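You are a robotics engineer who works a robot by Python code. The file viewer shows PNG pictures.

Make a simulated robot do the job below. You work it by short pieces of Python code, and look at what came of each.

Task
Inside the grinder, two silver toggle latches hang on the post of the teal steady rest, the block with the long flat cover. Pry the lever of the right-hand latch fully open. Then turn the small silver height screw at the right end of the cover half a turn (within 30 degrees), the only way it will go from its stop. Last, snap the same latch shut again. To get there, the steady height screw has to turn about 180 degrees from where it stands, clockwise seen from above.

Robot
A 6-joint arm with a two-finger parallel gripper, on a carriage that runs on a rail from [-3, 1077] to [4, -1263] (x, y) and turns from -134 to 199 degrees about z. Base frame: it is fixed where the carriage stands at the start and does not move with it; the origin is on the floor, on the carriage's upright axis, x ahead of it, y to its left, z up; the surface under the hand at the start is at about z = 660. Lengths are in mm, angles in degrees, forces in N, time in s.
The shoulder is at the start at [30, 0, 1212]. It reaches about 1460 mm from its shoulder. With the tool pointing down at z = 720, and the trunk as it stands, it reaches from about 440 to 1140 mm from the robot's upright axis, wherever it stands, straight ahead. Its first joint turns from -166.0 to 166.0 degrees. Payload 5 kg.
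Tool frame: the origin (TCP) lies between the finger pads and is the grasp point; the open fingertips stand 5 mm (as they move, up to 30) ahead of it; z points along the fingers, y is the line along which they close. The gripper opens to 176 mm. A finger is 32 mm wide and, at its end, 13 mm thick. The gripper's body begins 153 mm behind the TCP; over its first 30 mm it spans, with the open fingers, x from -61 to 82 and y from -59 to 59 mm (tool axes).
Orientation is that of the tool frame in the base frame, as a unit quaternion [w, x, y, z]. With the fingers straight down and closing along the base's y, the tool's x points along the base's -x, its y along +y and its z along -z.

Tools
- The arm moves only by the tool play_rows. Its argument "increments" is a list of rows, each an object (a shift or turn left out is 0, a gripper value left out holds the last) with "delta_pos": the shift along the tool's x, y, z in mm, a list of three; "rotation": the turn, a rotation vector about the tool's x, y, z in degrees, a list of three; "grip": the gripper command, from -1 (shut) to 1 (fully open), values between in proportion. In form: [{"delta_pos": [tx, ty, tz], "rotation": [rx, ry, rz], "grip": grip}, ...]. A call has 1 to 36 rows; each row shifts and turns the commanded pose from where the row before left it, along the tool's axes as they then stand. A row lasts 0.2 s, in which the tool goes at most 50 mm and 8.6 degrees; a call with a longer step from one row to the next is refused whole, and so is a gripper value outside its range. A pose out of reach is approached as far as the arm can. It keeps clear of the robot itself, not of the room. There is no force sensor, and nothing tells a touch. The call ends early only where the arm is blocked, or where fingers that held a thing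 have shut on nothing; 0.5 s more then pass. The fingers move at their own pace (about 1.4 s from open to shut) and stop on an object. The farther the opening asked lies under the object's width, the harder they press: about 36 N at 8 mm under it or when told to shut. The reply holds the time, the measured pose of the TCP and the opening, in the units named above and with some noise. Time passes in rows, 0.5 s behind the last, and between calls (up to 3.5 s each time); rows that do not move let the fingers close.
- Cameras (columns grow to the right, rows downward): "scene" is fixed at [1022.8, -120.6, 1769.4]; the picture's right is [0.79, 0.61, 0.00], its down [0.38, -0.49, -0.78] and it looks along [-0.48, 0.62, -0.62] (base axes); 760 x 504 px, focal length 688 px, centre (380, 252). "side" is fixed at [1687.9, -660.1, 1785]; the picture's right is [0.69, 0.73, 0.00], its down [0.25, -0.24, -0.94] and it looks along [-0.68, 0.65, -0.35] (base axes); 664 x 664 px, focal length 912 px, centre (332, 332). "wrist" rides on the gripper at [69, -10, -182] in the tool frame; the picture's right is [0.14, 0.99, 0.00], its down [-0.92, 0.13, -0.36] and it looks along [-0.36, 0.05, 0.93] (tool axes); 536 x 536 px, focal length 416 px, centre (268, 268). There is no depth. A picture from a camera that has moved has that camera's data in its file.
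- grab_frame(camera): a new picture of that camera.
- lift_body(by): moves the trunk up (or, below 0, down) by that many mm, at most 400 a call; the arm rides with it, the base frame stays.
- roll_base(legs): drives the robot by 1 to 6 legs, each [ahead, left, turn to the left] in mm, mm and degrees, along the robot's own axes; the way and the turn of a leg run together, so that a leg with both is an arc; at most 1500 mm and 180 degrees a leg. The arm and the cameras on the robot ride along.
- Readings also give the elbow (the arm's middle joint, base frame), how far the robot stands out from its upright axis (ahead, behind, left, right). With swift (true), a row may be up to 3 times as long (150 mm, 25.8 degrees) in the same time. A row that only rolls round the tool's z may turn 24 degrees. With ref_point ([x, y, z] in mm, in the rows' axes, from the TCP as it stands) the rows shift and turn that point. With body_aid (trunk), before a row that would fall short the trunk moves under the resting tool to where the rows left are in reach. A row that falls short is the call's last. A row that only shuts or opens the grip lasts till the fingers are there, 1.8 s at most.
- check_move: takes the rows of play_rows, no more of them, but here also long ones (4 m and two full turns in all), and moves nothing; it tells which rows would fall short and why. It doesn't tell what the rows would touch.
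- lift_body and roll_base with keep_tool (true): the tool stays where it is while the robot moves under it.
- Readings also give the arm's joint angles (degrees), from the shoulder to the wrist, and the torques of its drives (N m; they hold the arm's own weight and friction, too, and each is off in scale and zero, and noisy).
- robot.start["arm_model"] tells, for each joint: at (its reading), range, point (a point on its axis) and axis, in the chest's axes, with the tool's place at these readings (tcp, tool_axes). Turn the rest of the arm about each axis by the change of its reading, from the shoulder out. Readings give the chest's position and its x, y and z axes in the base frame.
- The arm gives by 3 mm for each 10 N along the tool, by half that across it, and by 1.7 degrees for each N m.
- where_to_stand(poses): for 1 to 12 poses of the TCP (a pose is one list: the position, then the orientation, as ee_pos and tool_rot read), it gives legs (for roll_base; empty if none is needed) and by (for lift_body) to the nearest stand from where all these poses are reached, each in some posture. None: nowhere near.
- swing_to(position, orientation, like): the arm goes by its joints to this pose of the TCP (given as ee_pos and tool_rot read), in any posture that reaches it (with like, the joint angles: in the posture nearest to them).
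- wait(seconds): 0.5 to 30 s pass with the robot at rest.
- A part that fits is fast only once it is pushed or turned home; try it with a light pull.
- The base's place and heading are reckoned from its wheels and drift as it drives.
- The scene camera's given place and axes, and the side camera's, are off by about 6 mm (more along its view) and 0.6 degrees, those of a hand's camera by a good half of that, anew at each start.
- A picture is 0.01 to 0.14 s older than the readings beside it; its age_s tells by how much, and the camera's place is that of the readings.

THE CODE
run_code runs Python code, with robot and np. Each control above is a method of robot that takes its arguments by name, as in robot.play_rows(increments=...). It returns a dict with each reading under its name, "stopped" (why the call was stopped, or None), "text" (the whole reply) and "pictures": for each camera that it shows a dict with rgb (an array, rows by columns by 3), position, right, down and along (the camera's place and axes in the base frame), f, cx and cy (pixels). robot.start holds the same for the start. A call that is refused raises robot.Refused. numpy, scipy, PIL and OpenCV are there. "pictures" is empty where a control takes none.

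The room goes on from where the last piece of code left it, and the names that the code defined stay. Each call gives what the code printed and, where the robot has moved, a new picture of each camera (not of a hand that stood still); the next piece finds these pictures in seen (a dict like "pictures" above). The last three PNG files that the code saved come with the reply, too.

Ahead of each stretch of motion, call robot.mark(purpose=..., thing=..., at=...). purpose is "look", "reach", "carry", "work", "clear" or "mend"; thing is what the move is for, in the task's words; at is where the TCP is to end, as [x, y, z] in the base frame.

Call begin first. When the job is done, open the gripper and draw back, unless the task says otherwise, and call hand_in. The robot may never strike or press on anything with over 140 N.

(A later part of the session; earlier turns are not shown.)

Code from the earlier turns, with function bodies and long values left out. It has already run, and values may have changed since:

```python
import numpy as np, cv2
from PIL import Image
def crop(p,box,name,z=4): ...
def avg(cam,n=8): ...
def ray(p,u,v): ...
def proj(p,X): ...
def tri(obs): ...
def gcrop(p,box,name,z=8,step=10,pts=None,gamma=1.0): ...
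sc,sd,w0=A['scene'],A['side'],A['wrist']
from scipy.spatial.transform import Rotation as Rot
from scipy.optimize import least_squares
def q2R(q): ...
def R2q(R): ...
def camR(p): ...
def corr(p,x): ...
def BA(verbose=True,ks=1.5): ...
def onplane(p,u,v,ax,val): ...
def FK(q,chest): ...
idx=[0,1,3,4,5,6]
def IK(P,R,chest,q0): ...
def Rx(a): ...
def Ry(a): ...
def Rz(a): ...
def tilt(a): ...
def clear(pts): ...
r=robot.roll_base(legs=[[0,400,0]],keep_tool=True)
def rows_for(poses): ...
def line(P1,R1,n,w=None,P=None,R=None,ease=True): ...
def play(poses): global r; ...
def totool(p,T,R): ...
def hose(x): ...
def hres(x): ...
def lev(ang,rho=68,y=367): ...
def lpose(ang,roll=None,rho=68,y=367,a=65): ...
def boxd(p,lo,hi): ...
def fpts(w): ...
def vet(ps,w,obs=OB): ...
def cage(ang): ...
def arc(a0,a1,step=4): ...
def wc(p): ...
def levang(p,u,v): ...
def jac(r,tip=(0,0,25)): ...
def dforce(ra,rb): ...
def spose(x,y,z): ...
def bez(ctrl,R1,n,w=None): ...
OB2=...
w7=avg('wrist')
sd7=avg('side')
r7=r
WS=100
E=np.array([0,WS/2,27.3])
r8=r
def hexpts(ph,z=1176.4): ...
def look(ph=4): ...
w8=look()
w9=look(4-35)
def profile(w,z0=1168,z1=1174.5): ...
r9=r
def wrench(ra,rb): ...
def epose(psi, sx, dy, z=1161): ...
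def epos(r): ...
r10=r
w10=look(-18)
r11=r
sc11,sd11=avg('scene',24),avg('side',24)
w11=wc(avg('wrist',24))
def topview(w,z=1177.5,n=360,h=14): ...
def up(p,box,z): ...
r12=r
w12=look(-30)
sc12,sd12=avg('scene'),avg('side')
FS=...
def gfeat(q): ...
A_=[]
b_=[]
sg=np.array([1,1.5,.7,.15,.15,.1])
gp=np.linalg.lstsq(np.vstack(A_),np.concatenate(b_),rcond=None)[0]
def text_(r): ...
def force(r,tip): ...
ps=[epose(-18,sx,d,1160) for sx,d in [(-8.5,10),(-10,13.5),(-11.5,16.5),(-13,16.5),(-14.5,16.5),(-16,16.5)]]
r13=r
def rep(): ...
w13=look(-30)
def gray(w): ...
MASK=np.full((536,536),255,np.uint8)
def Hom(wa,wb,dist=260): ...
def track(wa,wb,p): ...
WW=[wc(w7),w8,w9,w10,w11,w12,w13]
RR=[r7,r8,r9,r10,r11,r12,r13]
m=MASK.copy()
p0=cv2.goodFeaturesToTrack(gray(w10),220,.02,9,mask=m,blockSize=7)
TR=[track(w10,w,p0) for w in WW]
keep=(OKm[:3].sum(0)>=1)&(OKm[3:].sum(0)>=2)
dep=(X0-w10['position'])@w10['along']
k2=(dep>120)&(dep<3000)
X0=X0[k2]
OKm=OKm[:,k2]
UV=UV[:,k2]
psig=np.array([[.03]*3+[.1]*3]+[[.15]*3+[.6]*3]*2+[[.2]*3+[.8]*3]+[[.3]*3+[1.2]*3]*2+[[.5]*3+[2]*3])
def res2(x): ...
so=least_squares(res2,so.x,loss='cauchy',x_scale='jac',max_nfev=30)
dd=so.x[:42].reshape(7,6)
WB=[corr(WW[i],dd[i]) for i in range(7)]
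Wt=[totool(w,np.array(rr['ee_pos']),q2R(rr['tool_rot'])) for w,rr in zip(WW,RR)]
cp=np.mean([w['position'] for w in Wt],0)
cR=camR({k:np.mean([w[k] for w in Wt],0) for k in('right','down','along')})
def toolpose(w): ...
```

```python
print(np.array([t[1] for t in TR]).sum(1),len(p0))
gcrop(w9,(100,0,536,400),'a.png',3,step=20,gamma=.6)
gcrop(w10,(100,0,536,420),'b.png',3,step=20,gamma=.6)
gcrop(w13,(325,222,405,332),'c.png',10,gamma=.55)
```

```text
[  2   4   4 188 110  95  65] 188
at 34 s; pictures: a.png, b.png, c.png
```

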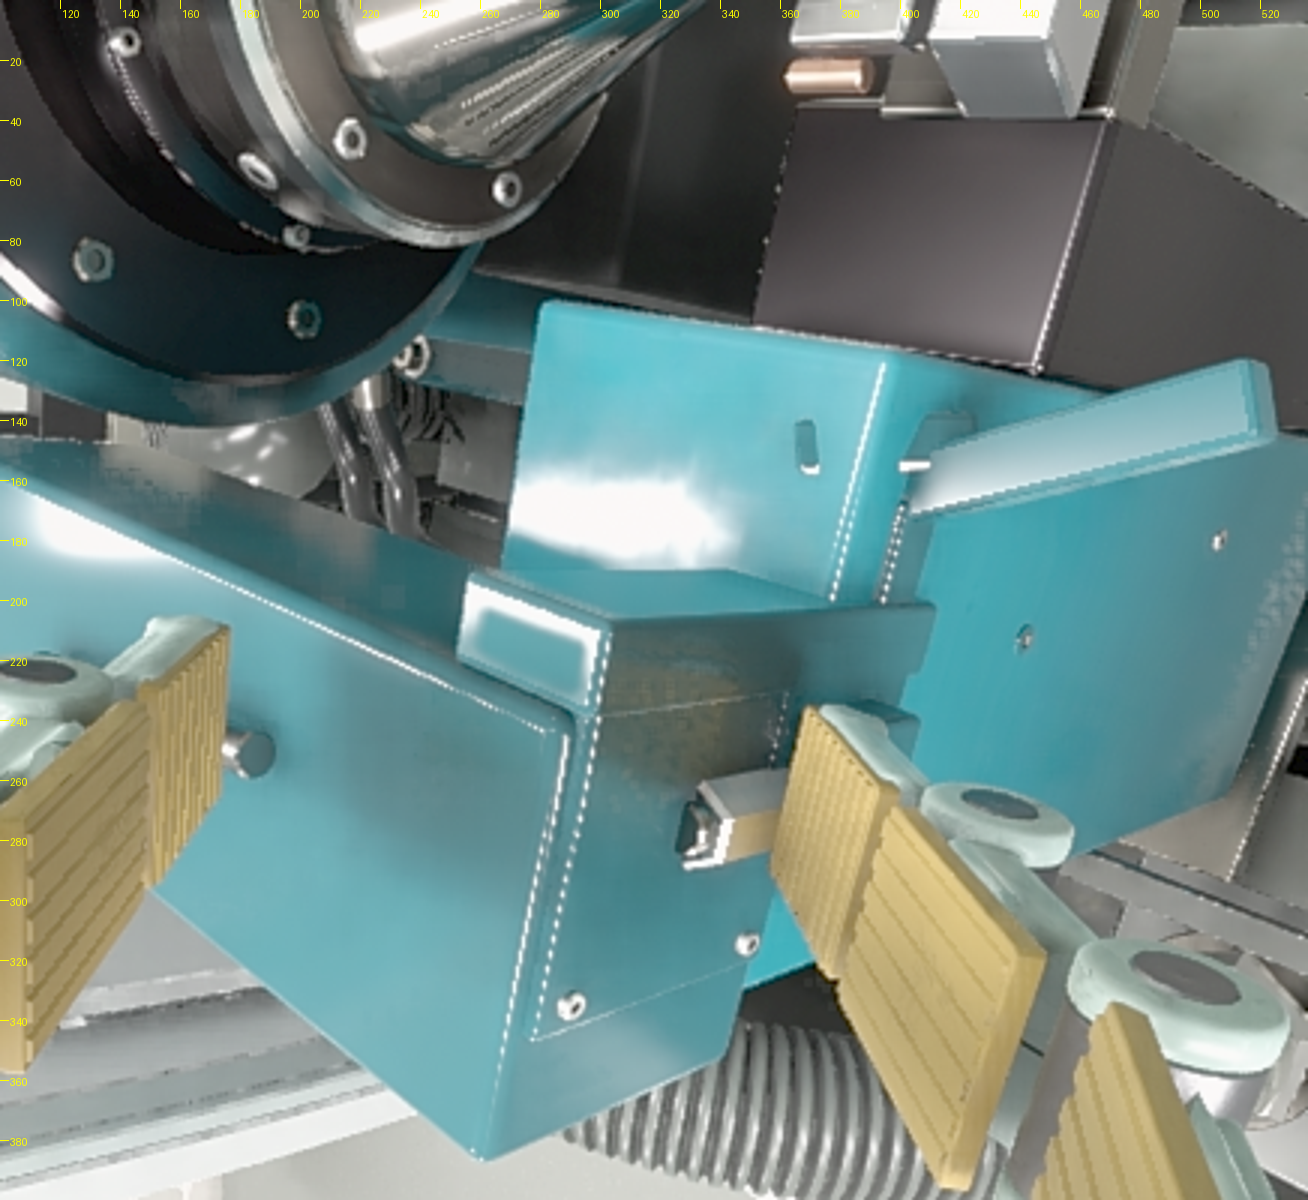

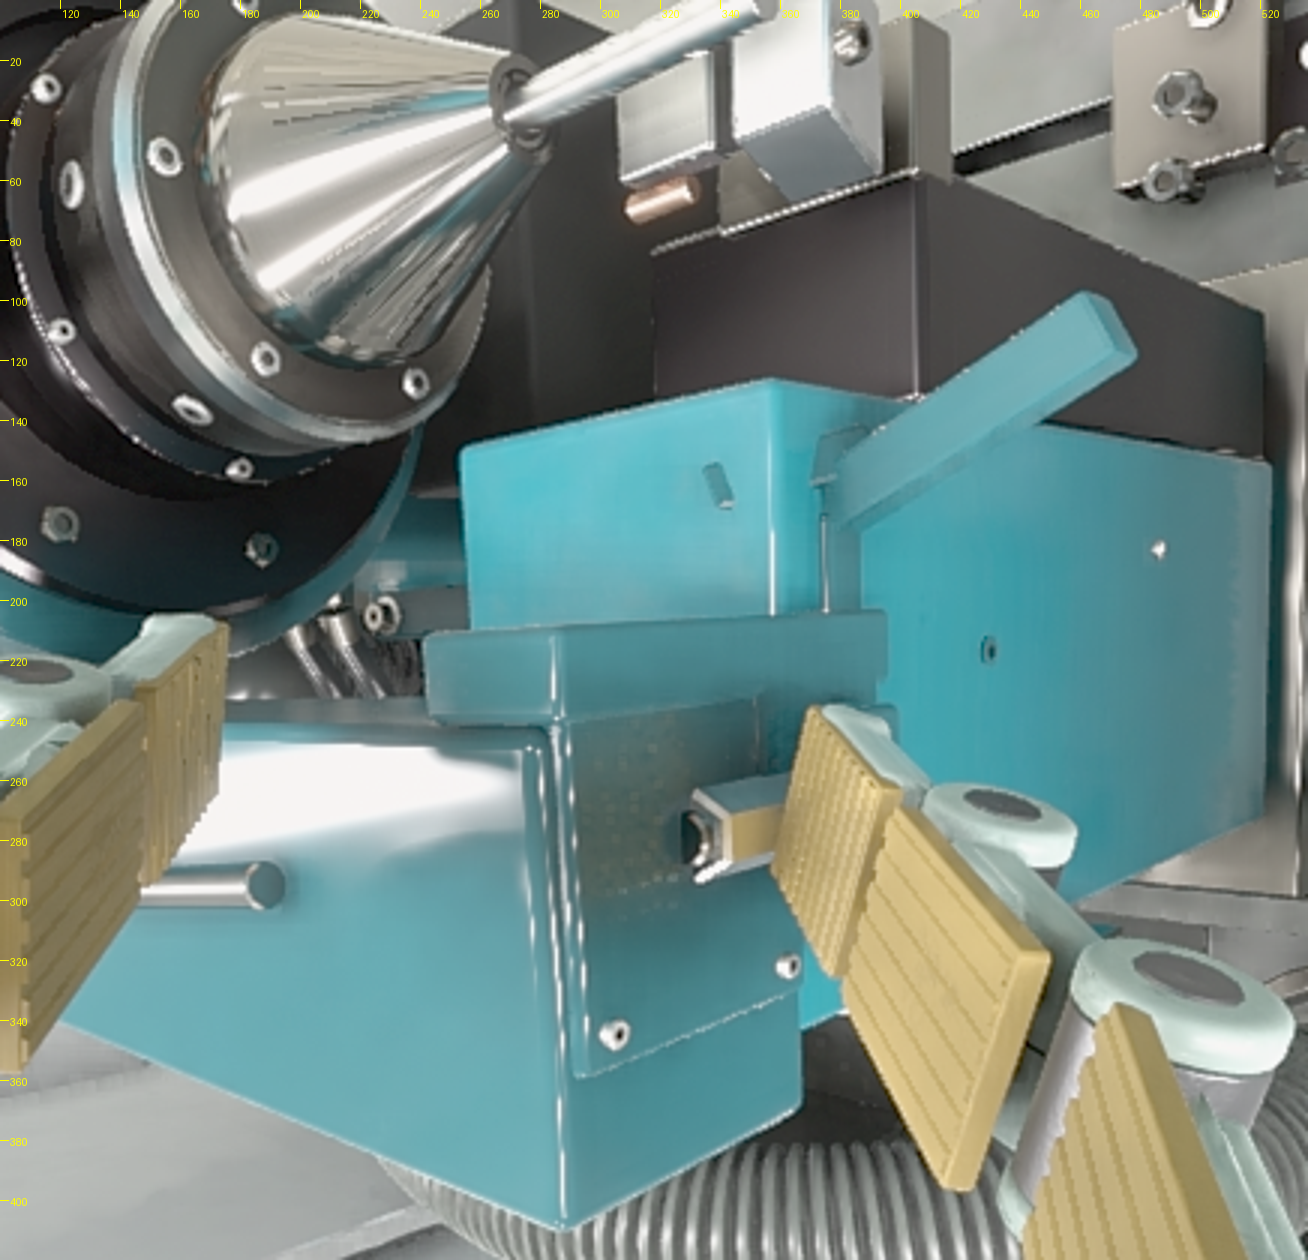

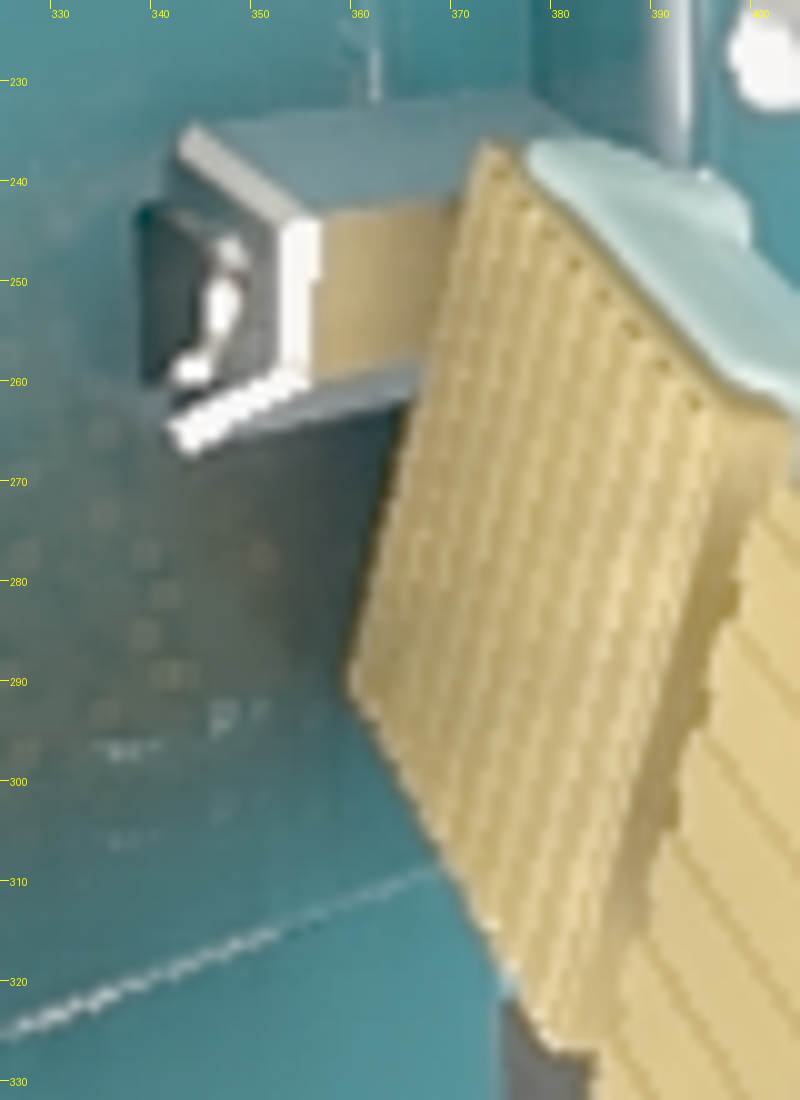

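```python
man9=np.array([(351,139),(507,189),(257,171),(297,236),(93,260),(305,319),(124,42),(807,446),(1025,639),(1219,540),(571,1006),(748,944),(257,754),(864,76),(541,302),(932,604),(482,1159),(1037,371)])/3+[100,0]
man10=np.array([(265,360),(416,382),(191,409),(240,467),(60,524),(262,550),(62,331),(718,485),(989,650),(1159,549),(615,1035),(789,966),(268,886),(687,192),(462,448),(884,611),(563,1230),(917,398)])/3+[100,0]
def trk(wa,wb,pts): return track(wa,wb,(pts-.5).astype(np.float32)[:,None])
p9=cv2.goodFeaturesToTrack(gray(w9),120,.02,9,mask=m,blockSize=7)[:,0]+.5
UVm=[];OKk=[]
for i in range(7):
    q,ok=trk(w9,WW[i],man9) if i<3 else trk(w10,WW[i],man10); UVm.append(q);OKk.append(ok)
UVm=np.array(UVm);OKk=np.array(OKk);print(OKk.sum(1))
OKa=np.array([t[1] for t in TR]);OKa[:3]=False;UVa=np.array([t[0] for t in TR]);ka=OKa[3:].all(0)
T9=[trk(w9,WW[i],p9) for i in range(7)];OKb=np.array([t[1] for t in T9]);OKb[3:]=False;UVb=np.array([t[0] for t in T9]);kb=OKb[:3].all(0)
km=OKk.sum(0)>=2
OKm=np.c_[OKk[:,km],OKa[:,ka],OKb[:,kb]];UV=np.concatenate([UVm[:,km],UVa[:,ka],UVb[:,kb]],1)
X0=np.array([tri([(WW[i],*UV[i,j]) for i in range(7) if OKm[i,j]])[0] for j in range(OKm.shape[1])])
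dep=(X0-w10['position'])@w10['along']; k2=(dep>120)&(dep<3000); X0=X0[k2];OKm=OKm[:,k2];UV=UV[:,k2];print(OKm.sum(1))
psig=np.array([[.1]*3+[.5]*3]*3+[[.15]*3+[.6]*3]+[[.2]*3+[.8]*3]*2+[[.3]*3+[1.2]*3])
so=least_squares(res2,np.r_[np.zeros(42),X0.ravel()],loss='soft_l1',x_scale='jac',max_nfev=40)
so=least_squares(res2,so.x,loss='cauchy',x_scale='jac',max_nfev=30)
print(np.median(abs(so.fun))*.25); dd=so.x[:42].reshape(7,6); print(dd.round(2))
WB=[corr(WW[i],dd[i]) for i in range(7)]
for w,rr in zip(WB,RR):
    T,R=toolpose(w); psi,e=epos({'ee_pos':T,'tool_rot':R2q(R),'grip_width':rr['grip_width']})
    print(psi,[float(x) for x in e],'corner',(T+R@[-16,rr['grip_width']/2,27.3]).round(1))
print('v1',tri([(WB[0],311.7,283.2),(WB[2],342,288),(WB[3],344,287)]),'v2',tri([(WB[0],314,269),(WB[2],345,272.7),(WB[3],343.7,271)]))
Image.fromarray(np.vstack([np.hstack([topview(w) for w in WB[1:4]]),np.hstack([topview(w) for w in WB[4:]])])).save('a.png')
```

```text
[ 8 13 17 17 14 15 12]
[35 40 44 74 72 73 70]
0.09923002944590564
[[ 0.02  0.11 -0.07  0.08 -0.17  0.34]
 [-0.07  0.03 -0.07 -0.54  0.14 -0.19]
 [-0.04 -0.06  0.04 -0.13 -0.17  0.33]
 [ 0.08 -0.03  0.05 -0.23 -0.1  -0.17]
 [ 0.01  0.03  0.21  1.29  0.12 -0.04]
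 [ 0.18 -0.11  0.19  1.26 -0.46 -0.61]
 [ 0.06 -0.05  0.2   0.56  1.93 -0.51]]
0.3 [13.3, -20.4, 1162.7] corner [ 800.7  370.8 1162.7]
0.2 [11.6, -7.0, 1160.7] corner [ 798.9  384.2 1160.6]
0.4 [8.4, -6.9, 1161.4] corner [ 795.8  384.3 1161.1]
-17.7 [10.3, -6.4, 1161.7] corner [ 795.9  386.9 1161.4]
-17.9 [2.6, -6.6, 1162.3] corner [ 788.6  389.1 1161.9]
-18.0 [-0.7, -6.5, 1162.4] corner [ 785.4  390.2 1162. ]
-18.4 [-6.1, -6.2, 1162.3] corner [ 780.4  392.3 1161.6]
v1 (array([ 800.3,  382.4, 1177.5]), [[-0.1, 0.0], [-0.4, -0.1], [0.5, -0.0]]) v2 (array([ 808.9,  382.6, 1177.5]), [[0.1, 0.0], [-0.1, 0.2], [-0.1, -0.2]])
at 34 s; pictures: a.png
```

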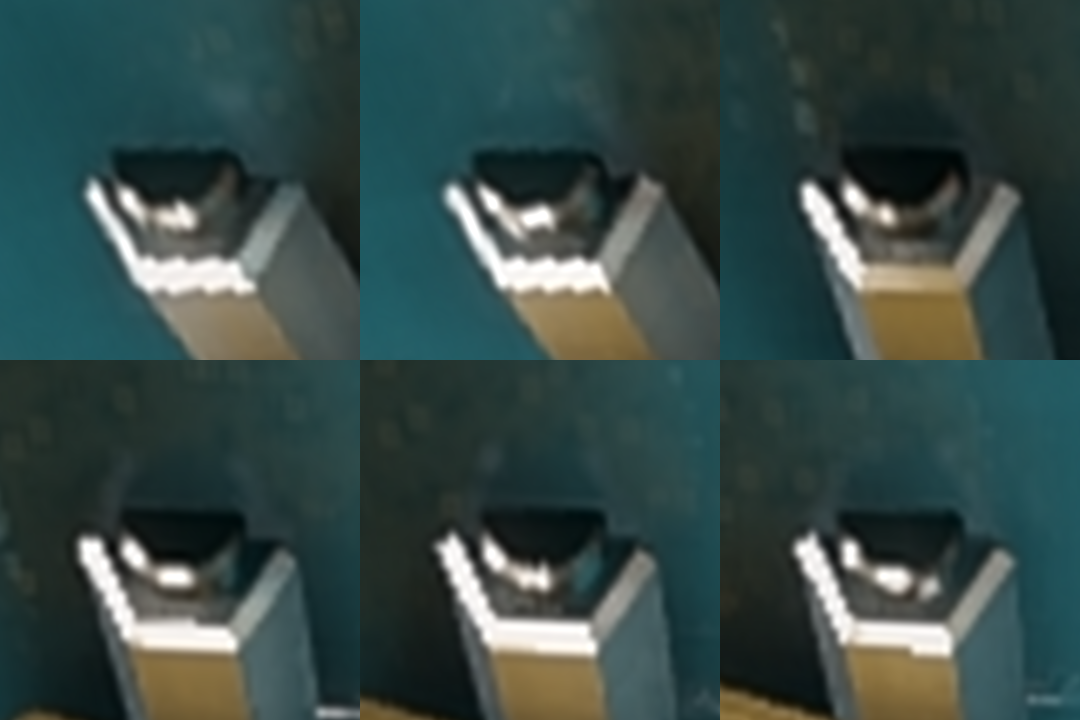

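```python
CM=[epose(0,12,-1.7),epose(0,6,-.2),epose(-18,6.5,2.8),epose(-18,-3.5,6.5),epose(-18,-7,6.5),epose(-18,-16,16.5,1160)]
def jac6(q):
    p0,R0_,_=FK(q,np.zeros(3));J=[]
    for i in idx:
        q1=np.array(q,float);q1[i]+=.01;p,R,_=FK(q1,np.zeros(3));J.append(np.r_[(p-p0)/1000,Rot.from_matrix(R@R0_.T).as_rotvec()]/np.radians(.01))
    return np.array(J).T
DQ=[];TQ=[]
for (P,R,_),rr in zip(CM,RR[1:]):
    e=np.r_[(np.array(rr['ee_pos'])-P)/1000,Rot.from_matrix(q2R(rr['tool_rot'])@R.T).as_rotvec()]
    DQ.append(np.degrees(np.linalg.solve(jac6(rr['joint angles']),e)));TQ.append(text_(rr))
    print(DQ[-1].round(2),TQ[-1].round(2),rr['chest position'],rr['chest axes'][0],rr['robot x, y, heading'])
    print('   wrench',np.linalg.solve(jac6(rr['joint angles']).T,TQ[-1]).round(2))
DQ=np.array(DQ);TQ=np.array(TQ);print(-(DQ*TQ).sum(0)/(TQ*TQ).sum(0))
```

```text
[ 0.2   0.02 -0.21 -0.48  0.09 -0.09] [-8.12 -0.56 -0.69  2.4   0.64 -0.11] [-0.4, 398.3, 1211.8] [1.0, 0.0013, 0.0001] [0.1, 399.9, 0.4]
   wrench [ 4.17  9.96  0.86 -0.11  0.11  0.28]
[ 0.05 -0.29 -0.19 -0.73 -0.6  -0.41] [-10.19   0.63   5.55   1.     2.42   0.44] [-0.0, 398.2, 1211.8] [1.0, 0.002, -0.0003] [0.1, 400.0, 0.4]
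   wrench [-7.52 14.61 -1.86 -0.61 -0.54 -1.23]
[ 0.15 -0.24 -0.28 -1.27 -0.73 -0.26] [-16.19  -0.51   5.44   2.48   3.62   0.17] [-0.1, 397.9, 1211.8] [1.0, 0.0021, -0.0002] [0.1, 400.0, 0.4]
   wrench [-5.53 23.41 -1.87 -0.49 -1.77 -2.19]
[-0.02 -0.75 -0.3  -1.92 -1.54  0.4 ] [-23.2    1.93   8.85   2.68   5.41   0.55] [-1.0, 399.0, 1211.4] [1.0, 0.0018, -0.0001] [0.1, 400.0, 0.4]
   wrench [-6.49 32.86 -4.83 -0.69 -1.4  -2.38]
[ 0.13 -0.72 -0.27 -1.8  -1.44  0.32] [-23.87   1.02   8.82   2.58   5.4    0.78] [-1.0, 399.0, 1211.4] [1.0, 0.0019, -0.0001] [0.1, 400.0, 0.4]
   wrench [-6.72 34.16 -3.49 -1.39 -1.07 -2.64]
[ 0.19 -1.21 -0.28 -2.89 -2.74  0.86] [-40.26  -1.04  13.52   4.91   9.61   0.89] [-1.2, 396.7, 1211.7] [1.0, 0.0016, -0.0002] [0.1, 400.0, 0.4]
   wrench [-12.36  58.01  -3.29  -2.52  -2.61  -4.51]
[ 0.00480821  0.14575349  0.02786287  0.57050116  0.27330752 -0.5256629 ]
at 34 s; pictures: none, as the robot has not moved
```

```python
SC=np.array([804.2,390.6]); AX=np.r_[SC,0]
back=[epose(-18,-13,6,1161),epose(-18,-9,-3,1161.5),epose(-16,-6.5,-9,1162)]+[epose(p,sx,-9.5,1162) for p,sx in zip(np.linspace(-9,22,5),np.linspace(-5,0.5,5))]+[epose(24,0.5,-7.5,1162)]
on=[epose(24,sx,d,z) for sx,d,z in [(-1,-1,1161.5),(-4,6,1161),(-6.5,12,1160.5),(-8.5,16,1160),(-10.5,16,1160),(-12,16,1160)]]
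mc,mo,t=vet(back[2:]+[],WS,OB2) if False else (None,None,None)
q=r['joint angles']
for P,R,_ in back[2:]:
    fp=P+fpts(WS)@R.T; print({k:round(float(boxd(fp,*OB2[k])),1) for k in('brk','tl','pin')})
t=robot.check_move(increments=rows_for(back+on))['text']; print(t); assert 'every row' in t
robot.mark(purpose='reach',thing='steady height screw',at=back[-1][0].tolist())
play(back); rep(); r14=r; w14=wc(avg('wrist')); sd14=avg('side')
robot.mark(purpose='work',thing='steady height screw',at=epose(-22,-3.5,-6.3)[0].tolist())
play(on); rep(); r15=r
w15=look(-20); sd15=avg('side')
Image.fromarray(np.hstack([topview(w) for w in (w13,w14,w15)])).save('c.png')
```

```text
{'brk': 10.9, 'tl': 56.8, 'pin': 14.7}
{'brk': 10.9, 'tl': 53.6, 'pin': 16.1}
{'brk': 10.9, 'tl': 50.4, 'pin': 17.9}
{'brk': 10.9, 'tl': 47.3, 'pin': 18.3}
{'brk': 10.9, 'tl': 44.6, 'pin': 17.2}
{'brk': 10.9, 'tl': 42.4, 'pin': 16.7}
{'brk': 10.9, 'tl': 42.8, 'pin': 15.5}
every row is in reach
stopped None pos [ 801.2  396.  1218. ] err [-1.2  0.   0.6] roterr [-0.07  0.04  0.3 ] w 99.7
  q [14.8, 43.6, 0.0, 78.3, 35.3, 92.4, 131.4] tau [-2.55, -87.04, 1.54, -27.39, 2.15, 1.66, 0.06]
psi 24.3 E [-0.6, -7.0, 1162.7] F [ 0.3 -0.1 -0.1] [ 0.13 -0.2   0.13 -0.    0.01 -0.05]
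stopped None pos [ 791.3  401.4 1217.8] err [  9.9 -11.    2.4] roterr [-2.69 -3.42 -0.09] w 104.6
  q [14.2, 40.4, 0.0, 82.7, 34.3, 87.2, 129.9] tau [-26.46, -79.27, 1.04, -3.61, 4.57, 10.62, 1.19]
psi 24.0 E [-5.4, -3.4, 1161.8] F [-12.4  37.6  -8.3] [-1.43 -3.73  4.29  0.16 -1.21  0.54]
at 38 s; pictures: scene, wrist, side, a.png, b.png, c.png
```

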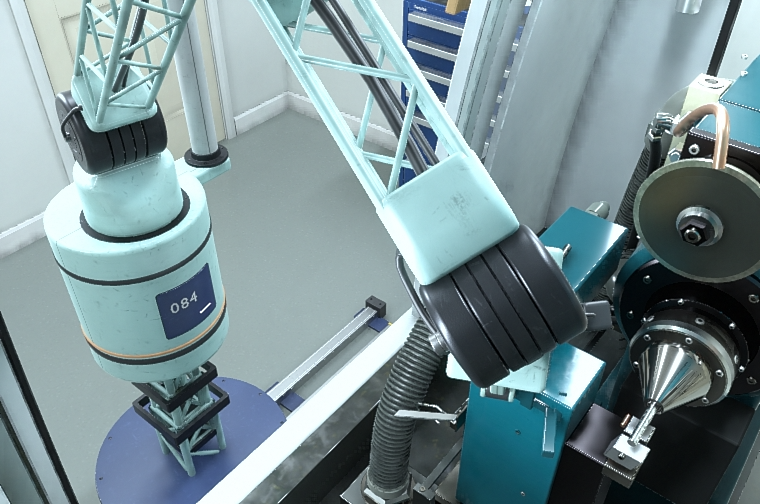

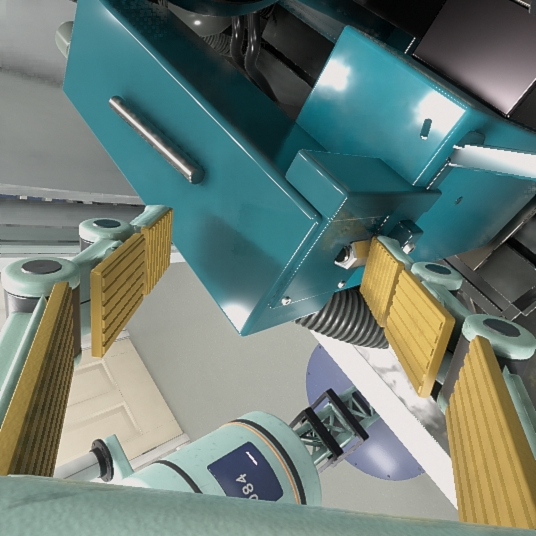

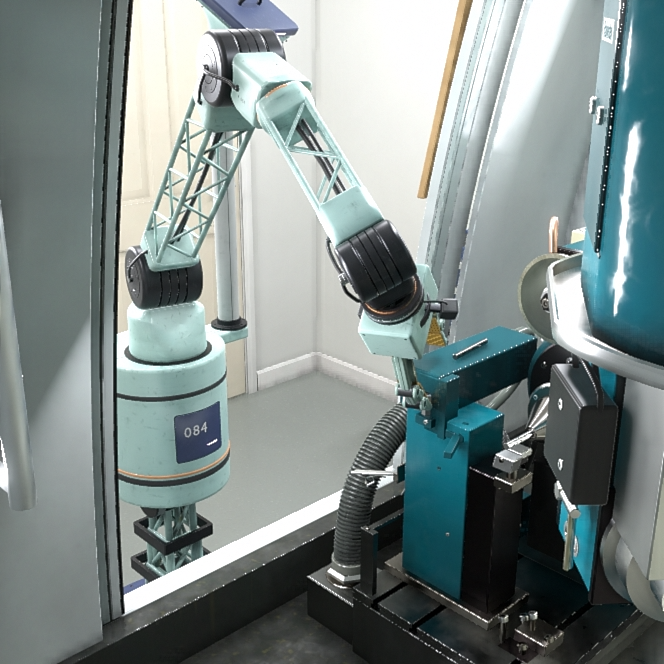

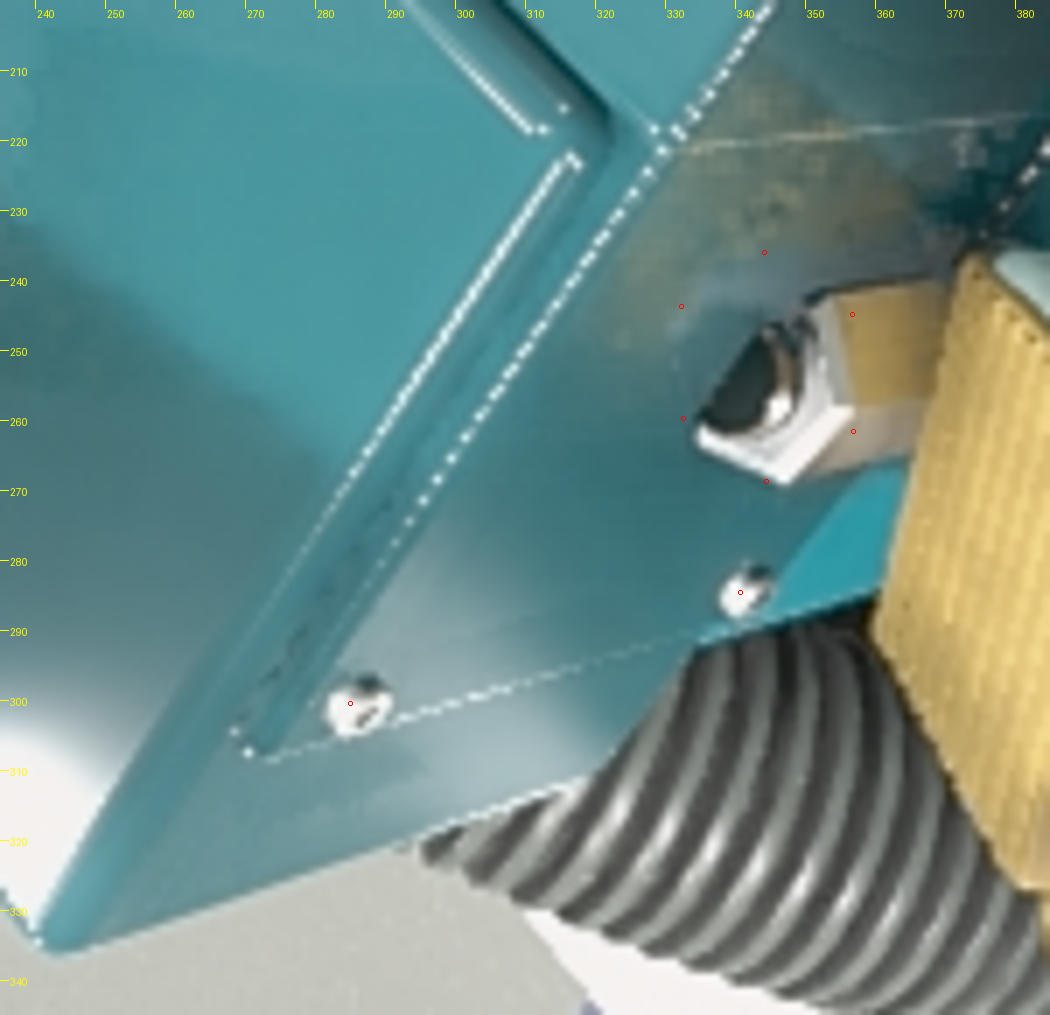

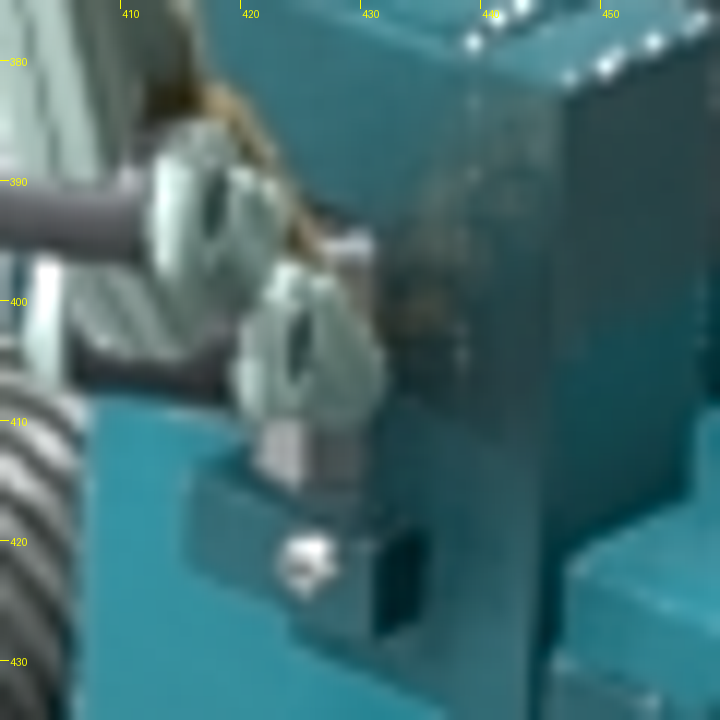

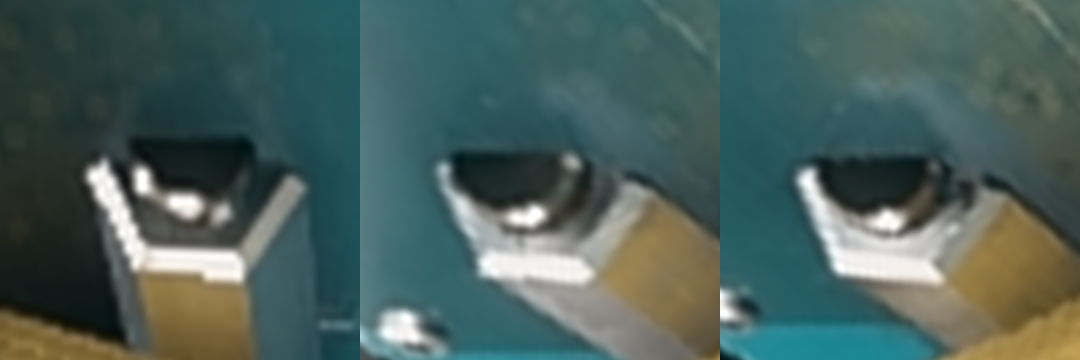

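```python
gcrop(w15,(325,222,405,312),'a.png',11,gamma=.7)
gcrop(w14,(315,222,395,312),'b.png',11,gamma=.7)
gcrop(w15,(60,0,536,380),'c.png',3,step=20,gamma=.6,pts=so.x[42:].reshape(-1,3)[:km.sum()])
for w,rr in zip(WB+[w14,w15],RR+[r14,r15]):
    T,R=toolpose(w); psi,e=epos({'ee_pos':T,'tool_rot':R2q(R),'grip_width':rr['grip_width']})
    print(psi,[float(x) for x in e],[float(x) for x in epos(rr)[1]],proj(w,T+R@[16,rr['grip_width']/2,27.3]).round(1),proj(w,T+R@[-16,rr['grip_width']/2,27.3]).round(1))
```

```text
0.3 [12.4, -19.8, 1162.7] [12.1, -19.7, 1163.4] [357.5 233.3] [344.9 287.8]
0.2 [10.7, -6.4, 1160.7] [10.8, -6.2, 1160.5] [367.7 234.7] [354.6 289.1]
0.4 [7.5, -6.3, 1161.4] [7.6, -5.8, 1161.9] [367.9 234.7] [354.8 289.1]
-17.7 [9.3, -6.1, 1161.7] [9.5, -6.0, 1160.1] [368.4 234.8] [355.3 289.2]
-17.9 [1.6, -6.3, 1162.3] [1.4, -5.1, 1163.0] [369.3 234.9] [356.2 289.3]
-18.0 [-1.7, -6.2, 1162.4] [-2.1, -6.3, 1163.0] [369.3 234.9] [356.2 289.3]
-18.4 [-7.1, -5.9, 1162.3] [-6.5, -5.8, 1162.3] [371.4 235.2] [358.2 289.6]
24.3 [-0.9, -7.5, 1161.4] [-0.6, -7.0, 1162.7] [366.8 234.6] [353.8 289. ]
23.9 [-6.2, -4.9, 1161.2] [-5.4, -3.4, 1161.8] [371.3 235.2] [358.1 289.6]
at 38 s; pictures: a.png, b.png, c.png
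```

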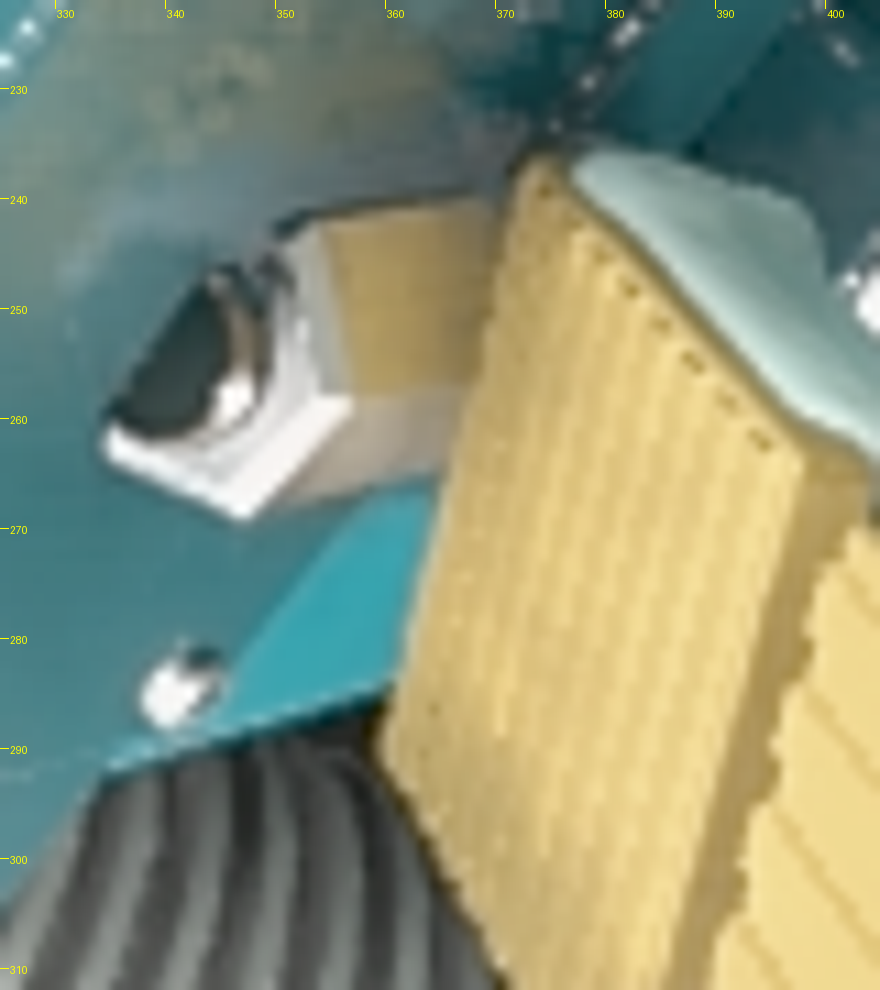

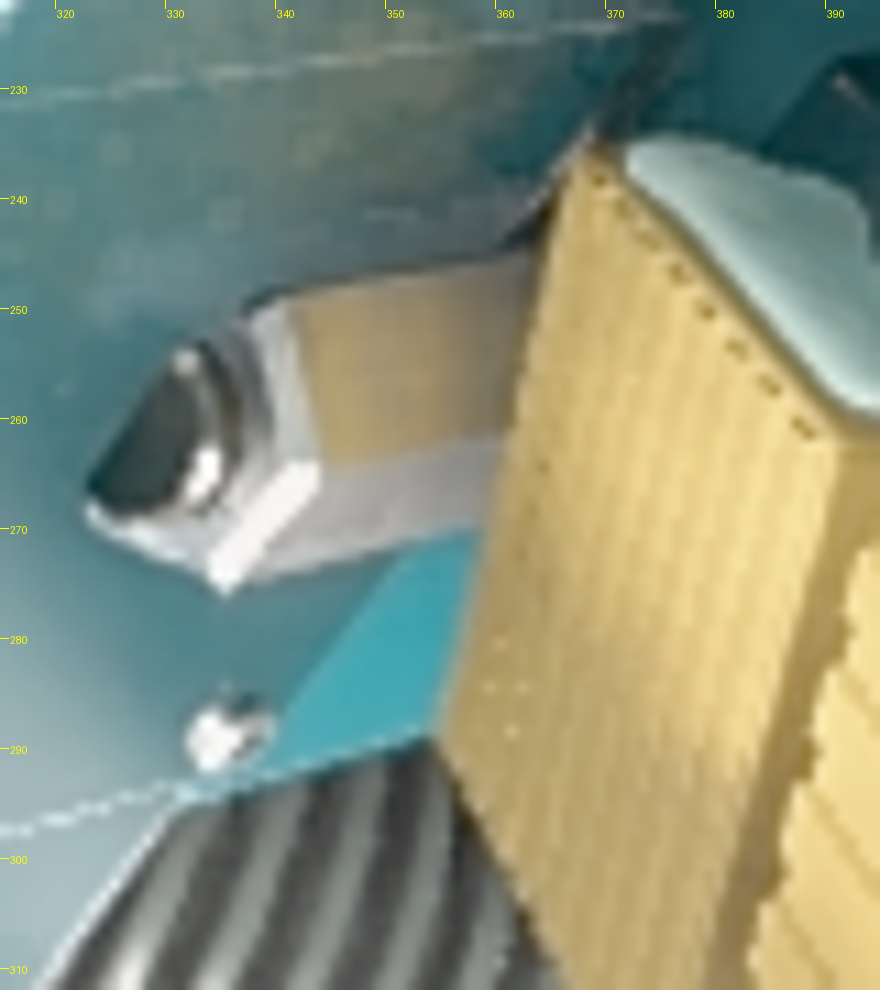

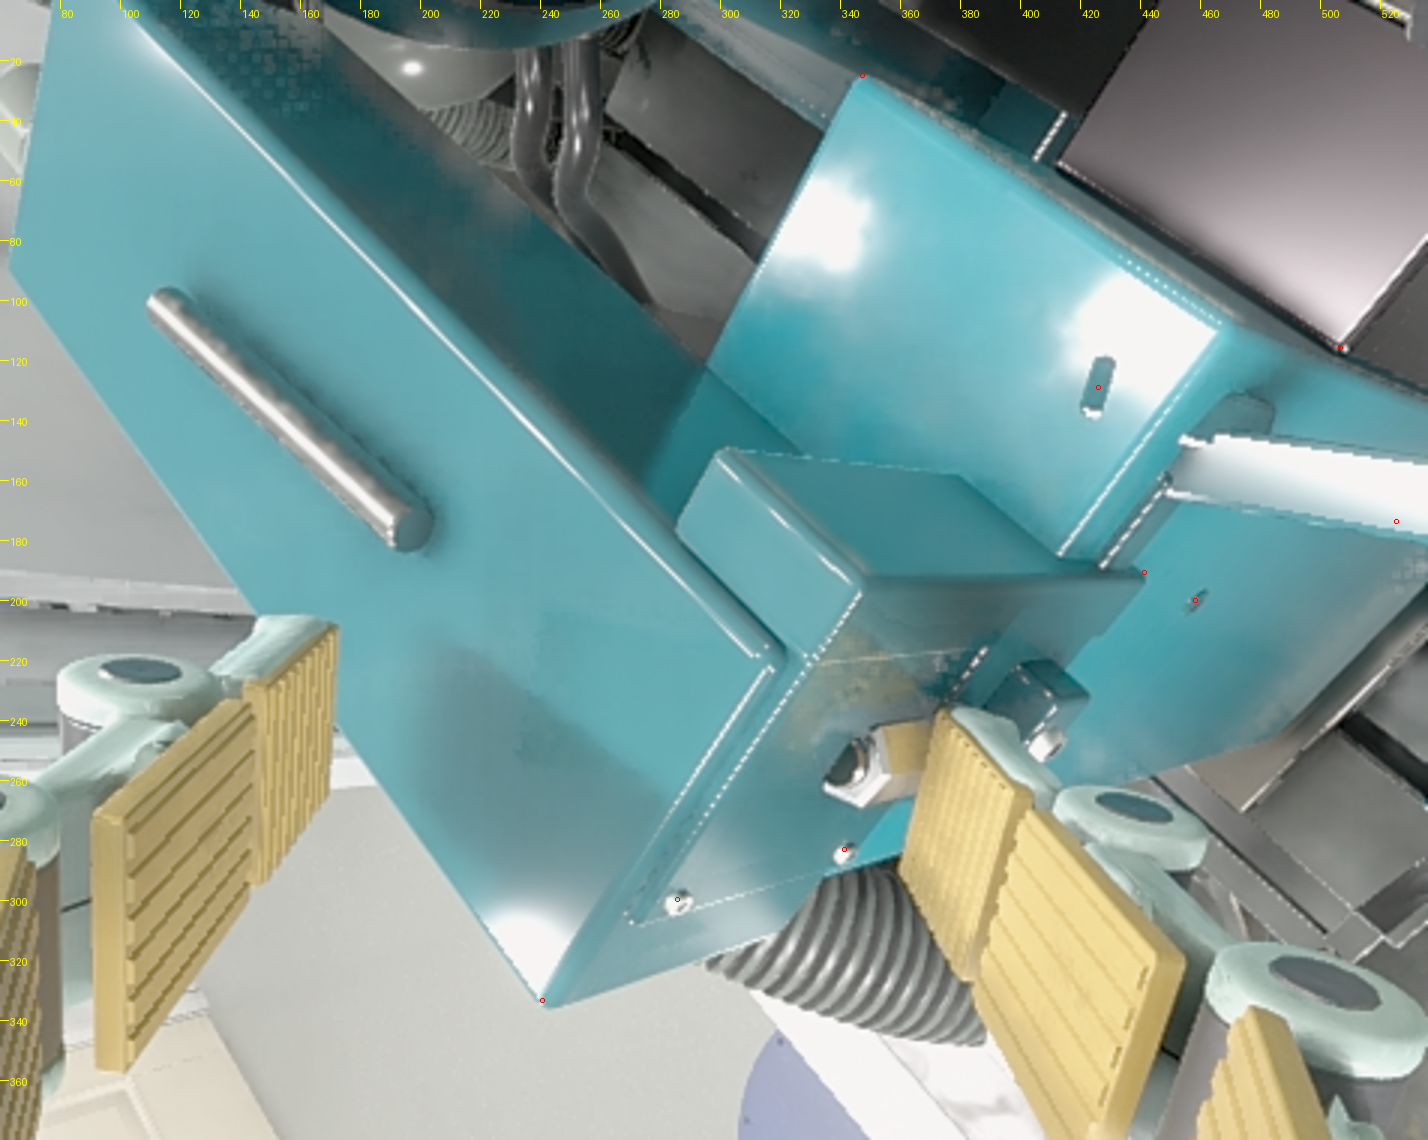

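```python
ps=[epose(p,sx,16,1160) for p,sx in zip([21,16,11,6,2,0],np.linspace(-12.3,-14,6))]
play(ps); rep(); r16=r
w16=look(-33); sd16=avg('side')
Image.fromarray(np.hstack([topview(w) for w in (w14,w15,w16)])).save('c.png')
```

```text
stopped None pos [ 796.6  404.8 1218. ] err [  6.4 -15.    2.6] roterr [-3.08 -2.32 -0.15] w 104.6
  q [16.8, 34.1, 0.0, 96.1, 46.2, 71.0, 138.2] tau [-36.33, -71.19, 1.7, -7.64, 5.53, 10.66, 0.83]
psi -0.1 E [-5.3, -3.6, 1161.8] F [-13.9  37.4  -8. ] [-4.85 -3.51  2.04 -0.06 -0.89  0.1 ]
at 39 s; pictures: scene, wrist, side, a.png, b.png, c.png
```

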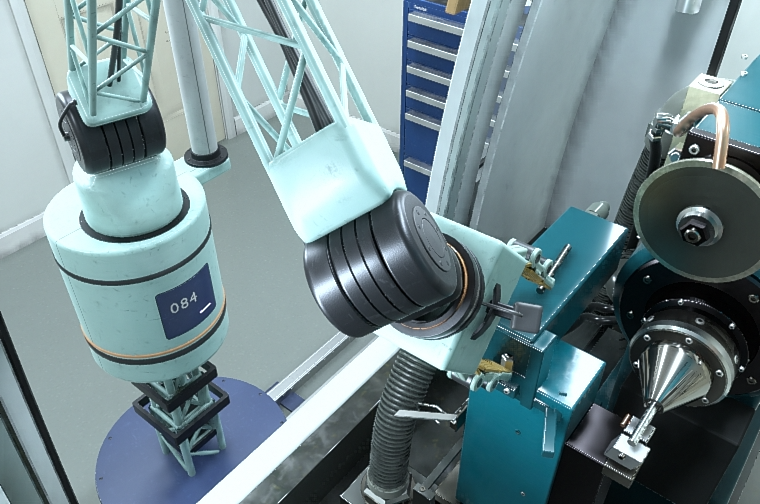

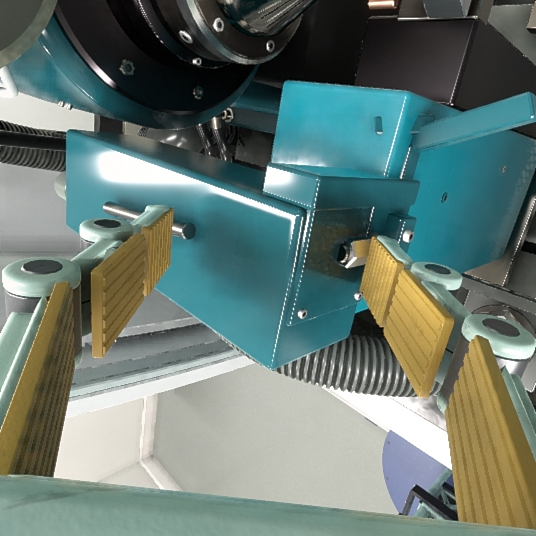

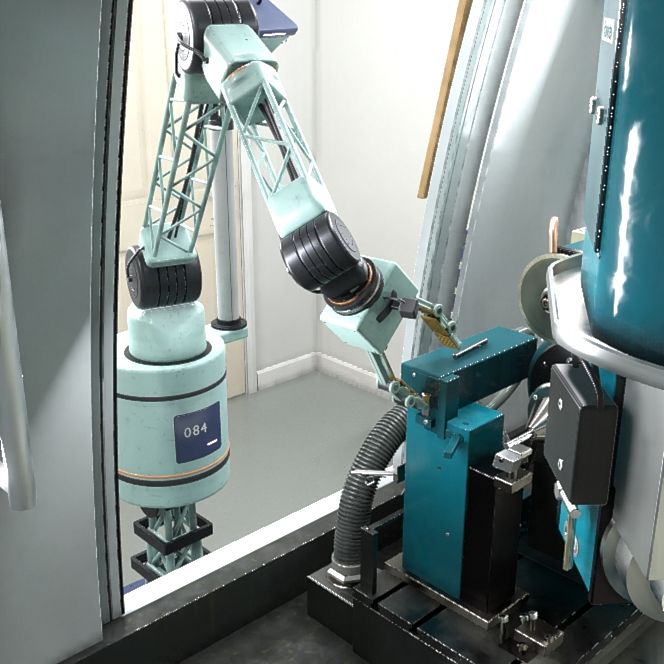

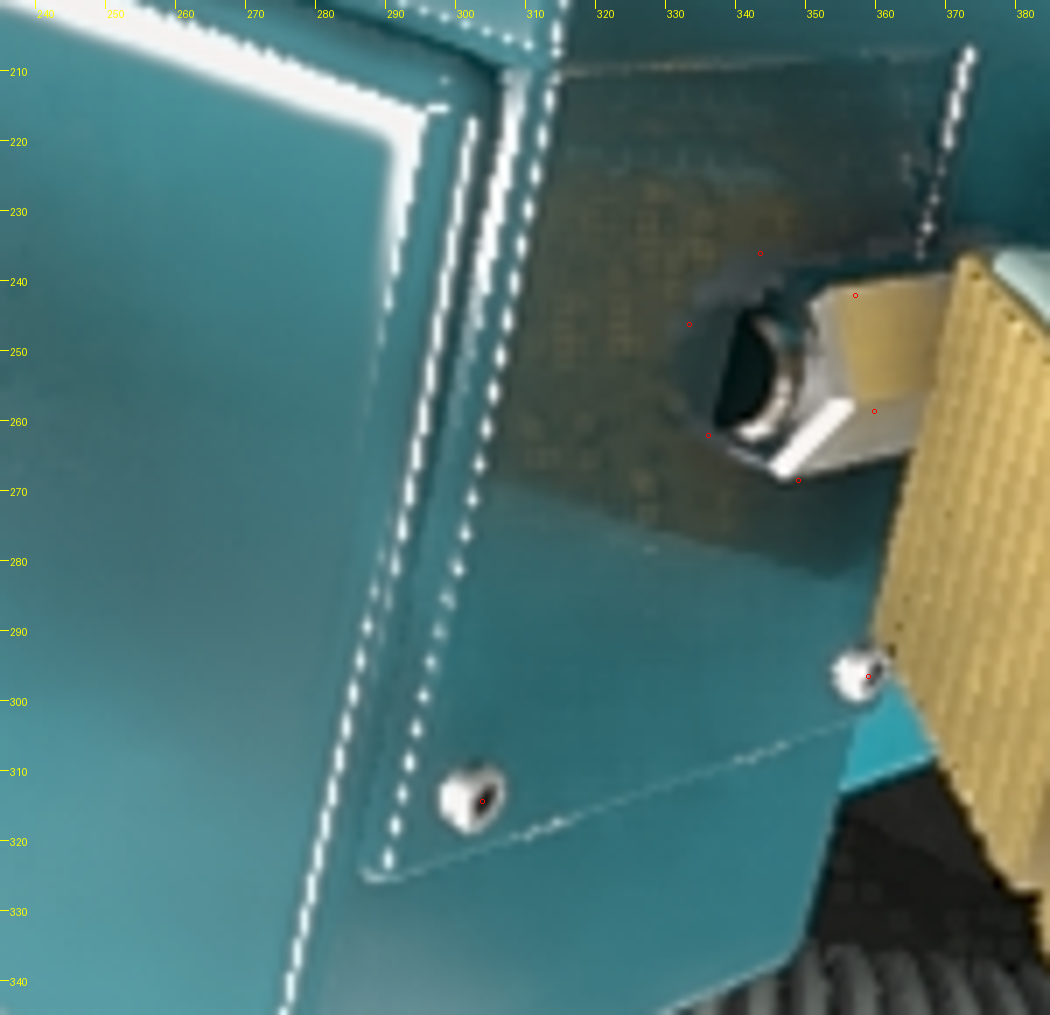

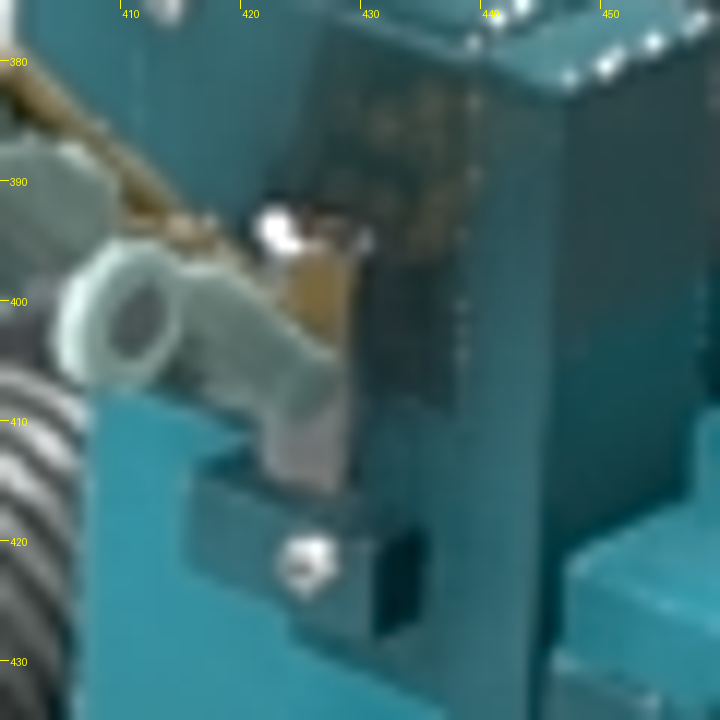

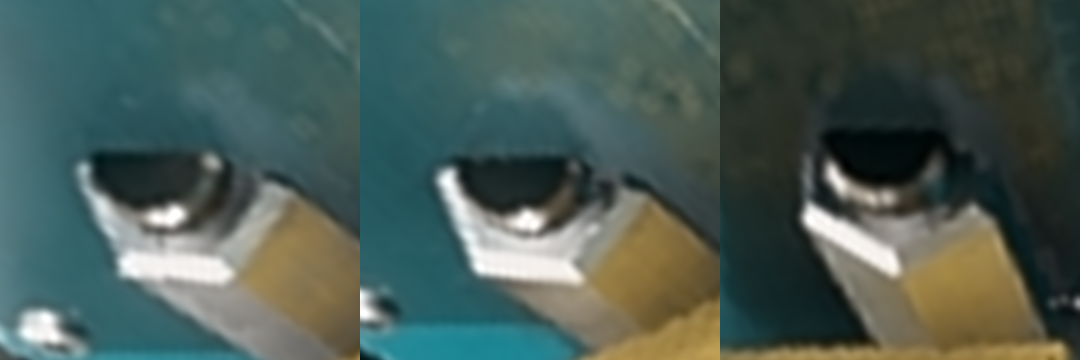

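```python
def hexphase(w,guess):
    # fit the top outline's edge directions and the upright edges of the hex (angle, small shift)
    g=cv2.GaussianBlur(np.log(w['rgb'].astype(np.float32)+30),(0,0),.6)
    gx=cv2.Sobel(g,-1,1,0);gy=cv2.Sobel(g,-1,0,1); best=[]
    for ph in np.arange(guess-30,guess+30,1.):
        V=np.array(hexpts(ph,1176.8)); segs=[]
        for k in range(6):
            a,b=V[k],V[(k+1)%6]; n=(a+b)[:2]/2-SC
            if n@(w['position'][:2]-a[:2])>0:
                segs+=[(a,b),(a,a-[0,0,8]),(b,b-[0,0,8])]
        U=[];N=[]
        for a,b in segs:
            X=a+np.linspace(.1,.9,9)[:,None]*(b-a); X=X[X[:,1]<SC[1]+1]
            if len(X)==0: continue
            d=proj(w,b)-proj(w,a);d/=np.linalg.norm(d);U.append(proj(w,X)-.5);N.append(np.tile([-d[1],d[0]],(len(X),1)))
        U=np.vstack(U);N=np.vstack(N); sh=np.stack(np.meshgrid(np.arange(-4,4.1,.5),np.arange(-4,4.1,.5)),-1).reshape(-1,1,2)
        Q=(U[None]+sh).astype(np.float32)
        e=cv2.remap(gx,Q[...,0],Q[...,1],cv2.INTER_LINEAR)*N[None,:,0:1]+cv2.remap(gy,Q[...,0],Q[...,1],cv2.INTER_LINEAR)*N[None,:,1:2]
        sc_=np.sqrt(np.linalg.norm(e,axis=2)).mean(1); i=sc_.argmax(); best.append((float(sc_[i]),float(ph),sh[i,0].tolist()))
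    return max(best)
for w,gs in ((WW[0],0),(w10,0),(w13,0),(w14,0),(w15,0),(w16,-30)): print(hexphase(w,gs))
ps=[epose(p,sx,16,1160) for p,sx in zip([-3,-8,-13,-17],np.linspace(-14.2,-15,4))]
play(ps); rep(); r17=r; w17=wc(avg('wrist')); print(hexphase(w17,-50))
def backrows(p0,p1,sx0,sx1=0.):
    return [epose(p0,sx0-5.5,6,1161),epose(p0,sx0-1,-3,1161.5),epose(p0+2,sx0,-9,1162)]+[epose(p,sx,-9.5,1162) for p,sx in zip(np.linspace(p0+9,p1-2,5),np.linspace(sx0+1,sx1,5))]+[epose(p1,sx1,-7.5,1162)]
robot.mark(purpose='reach',thing='steady height screw',at=epose(26,0,-7.5)[0].tolist())
play(backrows(-17,26,-5.5,-1.5)); rep(); w18=look(-50); print(hexphase(w18,-50))
Image.fromarray(np.hstack([topview(w) for w in (w16,w17,w18)])).save('c.png')
```

```text
(1.6760896368141367, 1.0, [-1.0, 0.5])
(1.6428246426206943, 1.0, [1.0, 1.0])
(1.6618418842876055, -1.0, [-4.0, -1.0])
(1.3496127522979837, -3.0, [0.0, 0.0])
(1.3904299544082015, -7.0, [-0.5, 0.5])
(1.5980649858347622, -28.0, [-2.0, 0.0])
stopped None pos [ 800.5  405.4 1217.5] err [  2.1 -17.5   2.1] roterr [-3.87 -0.49  0.14] w 104.6
  q [17.0, 29.7, 0.0, 104.8, 54.6, 59.0, 144.0] tau [-37.87, -71.15, 1.04, -11.55, 8.06, 9.0, 0.21]
psi -16.8 E [-6.3, -5.1, 1161.4] F [-8.3 39.2 -5.1] [-4.3  -6.86  6.55  0.2  -1.06 -0.19]
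(1.5538505130778328, -46.0, [-0.5, 3.5])
stopped None pos [ 800.6  395.  1217.9] err [ 0.2 -0.   0.5] roterr [-0.11 -0.09  0.29] w 99.8
  q [14.5, 44.1, 0.0, 77.3, 34.4, 93.7, 130.4] tau [-2.27, -86.04, 2.24, -27.77, 2.21, 1.61, 0.03]
psi 26.3 E [-1.2, -7.7, 1162.6] F [ 0.6 -0.1 -0.3] [ 0.53  1.28 -0.1   0.01  0.03 -0.07]
(1.3064273026538016, -47.0, [-3.5, 0.0])
at 43 s; pictures: scene, wrist, side, a.png, b.png, c.png
```

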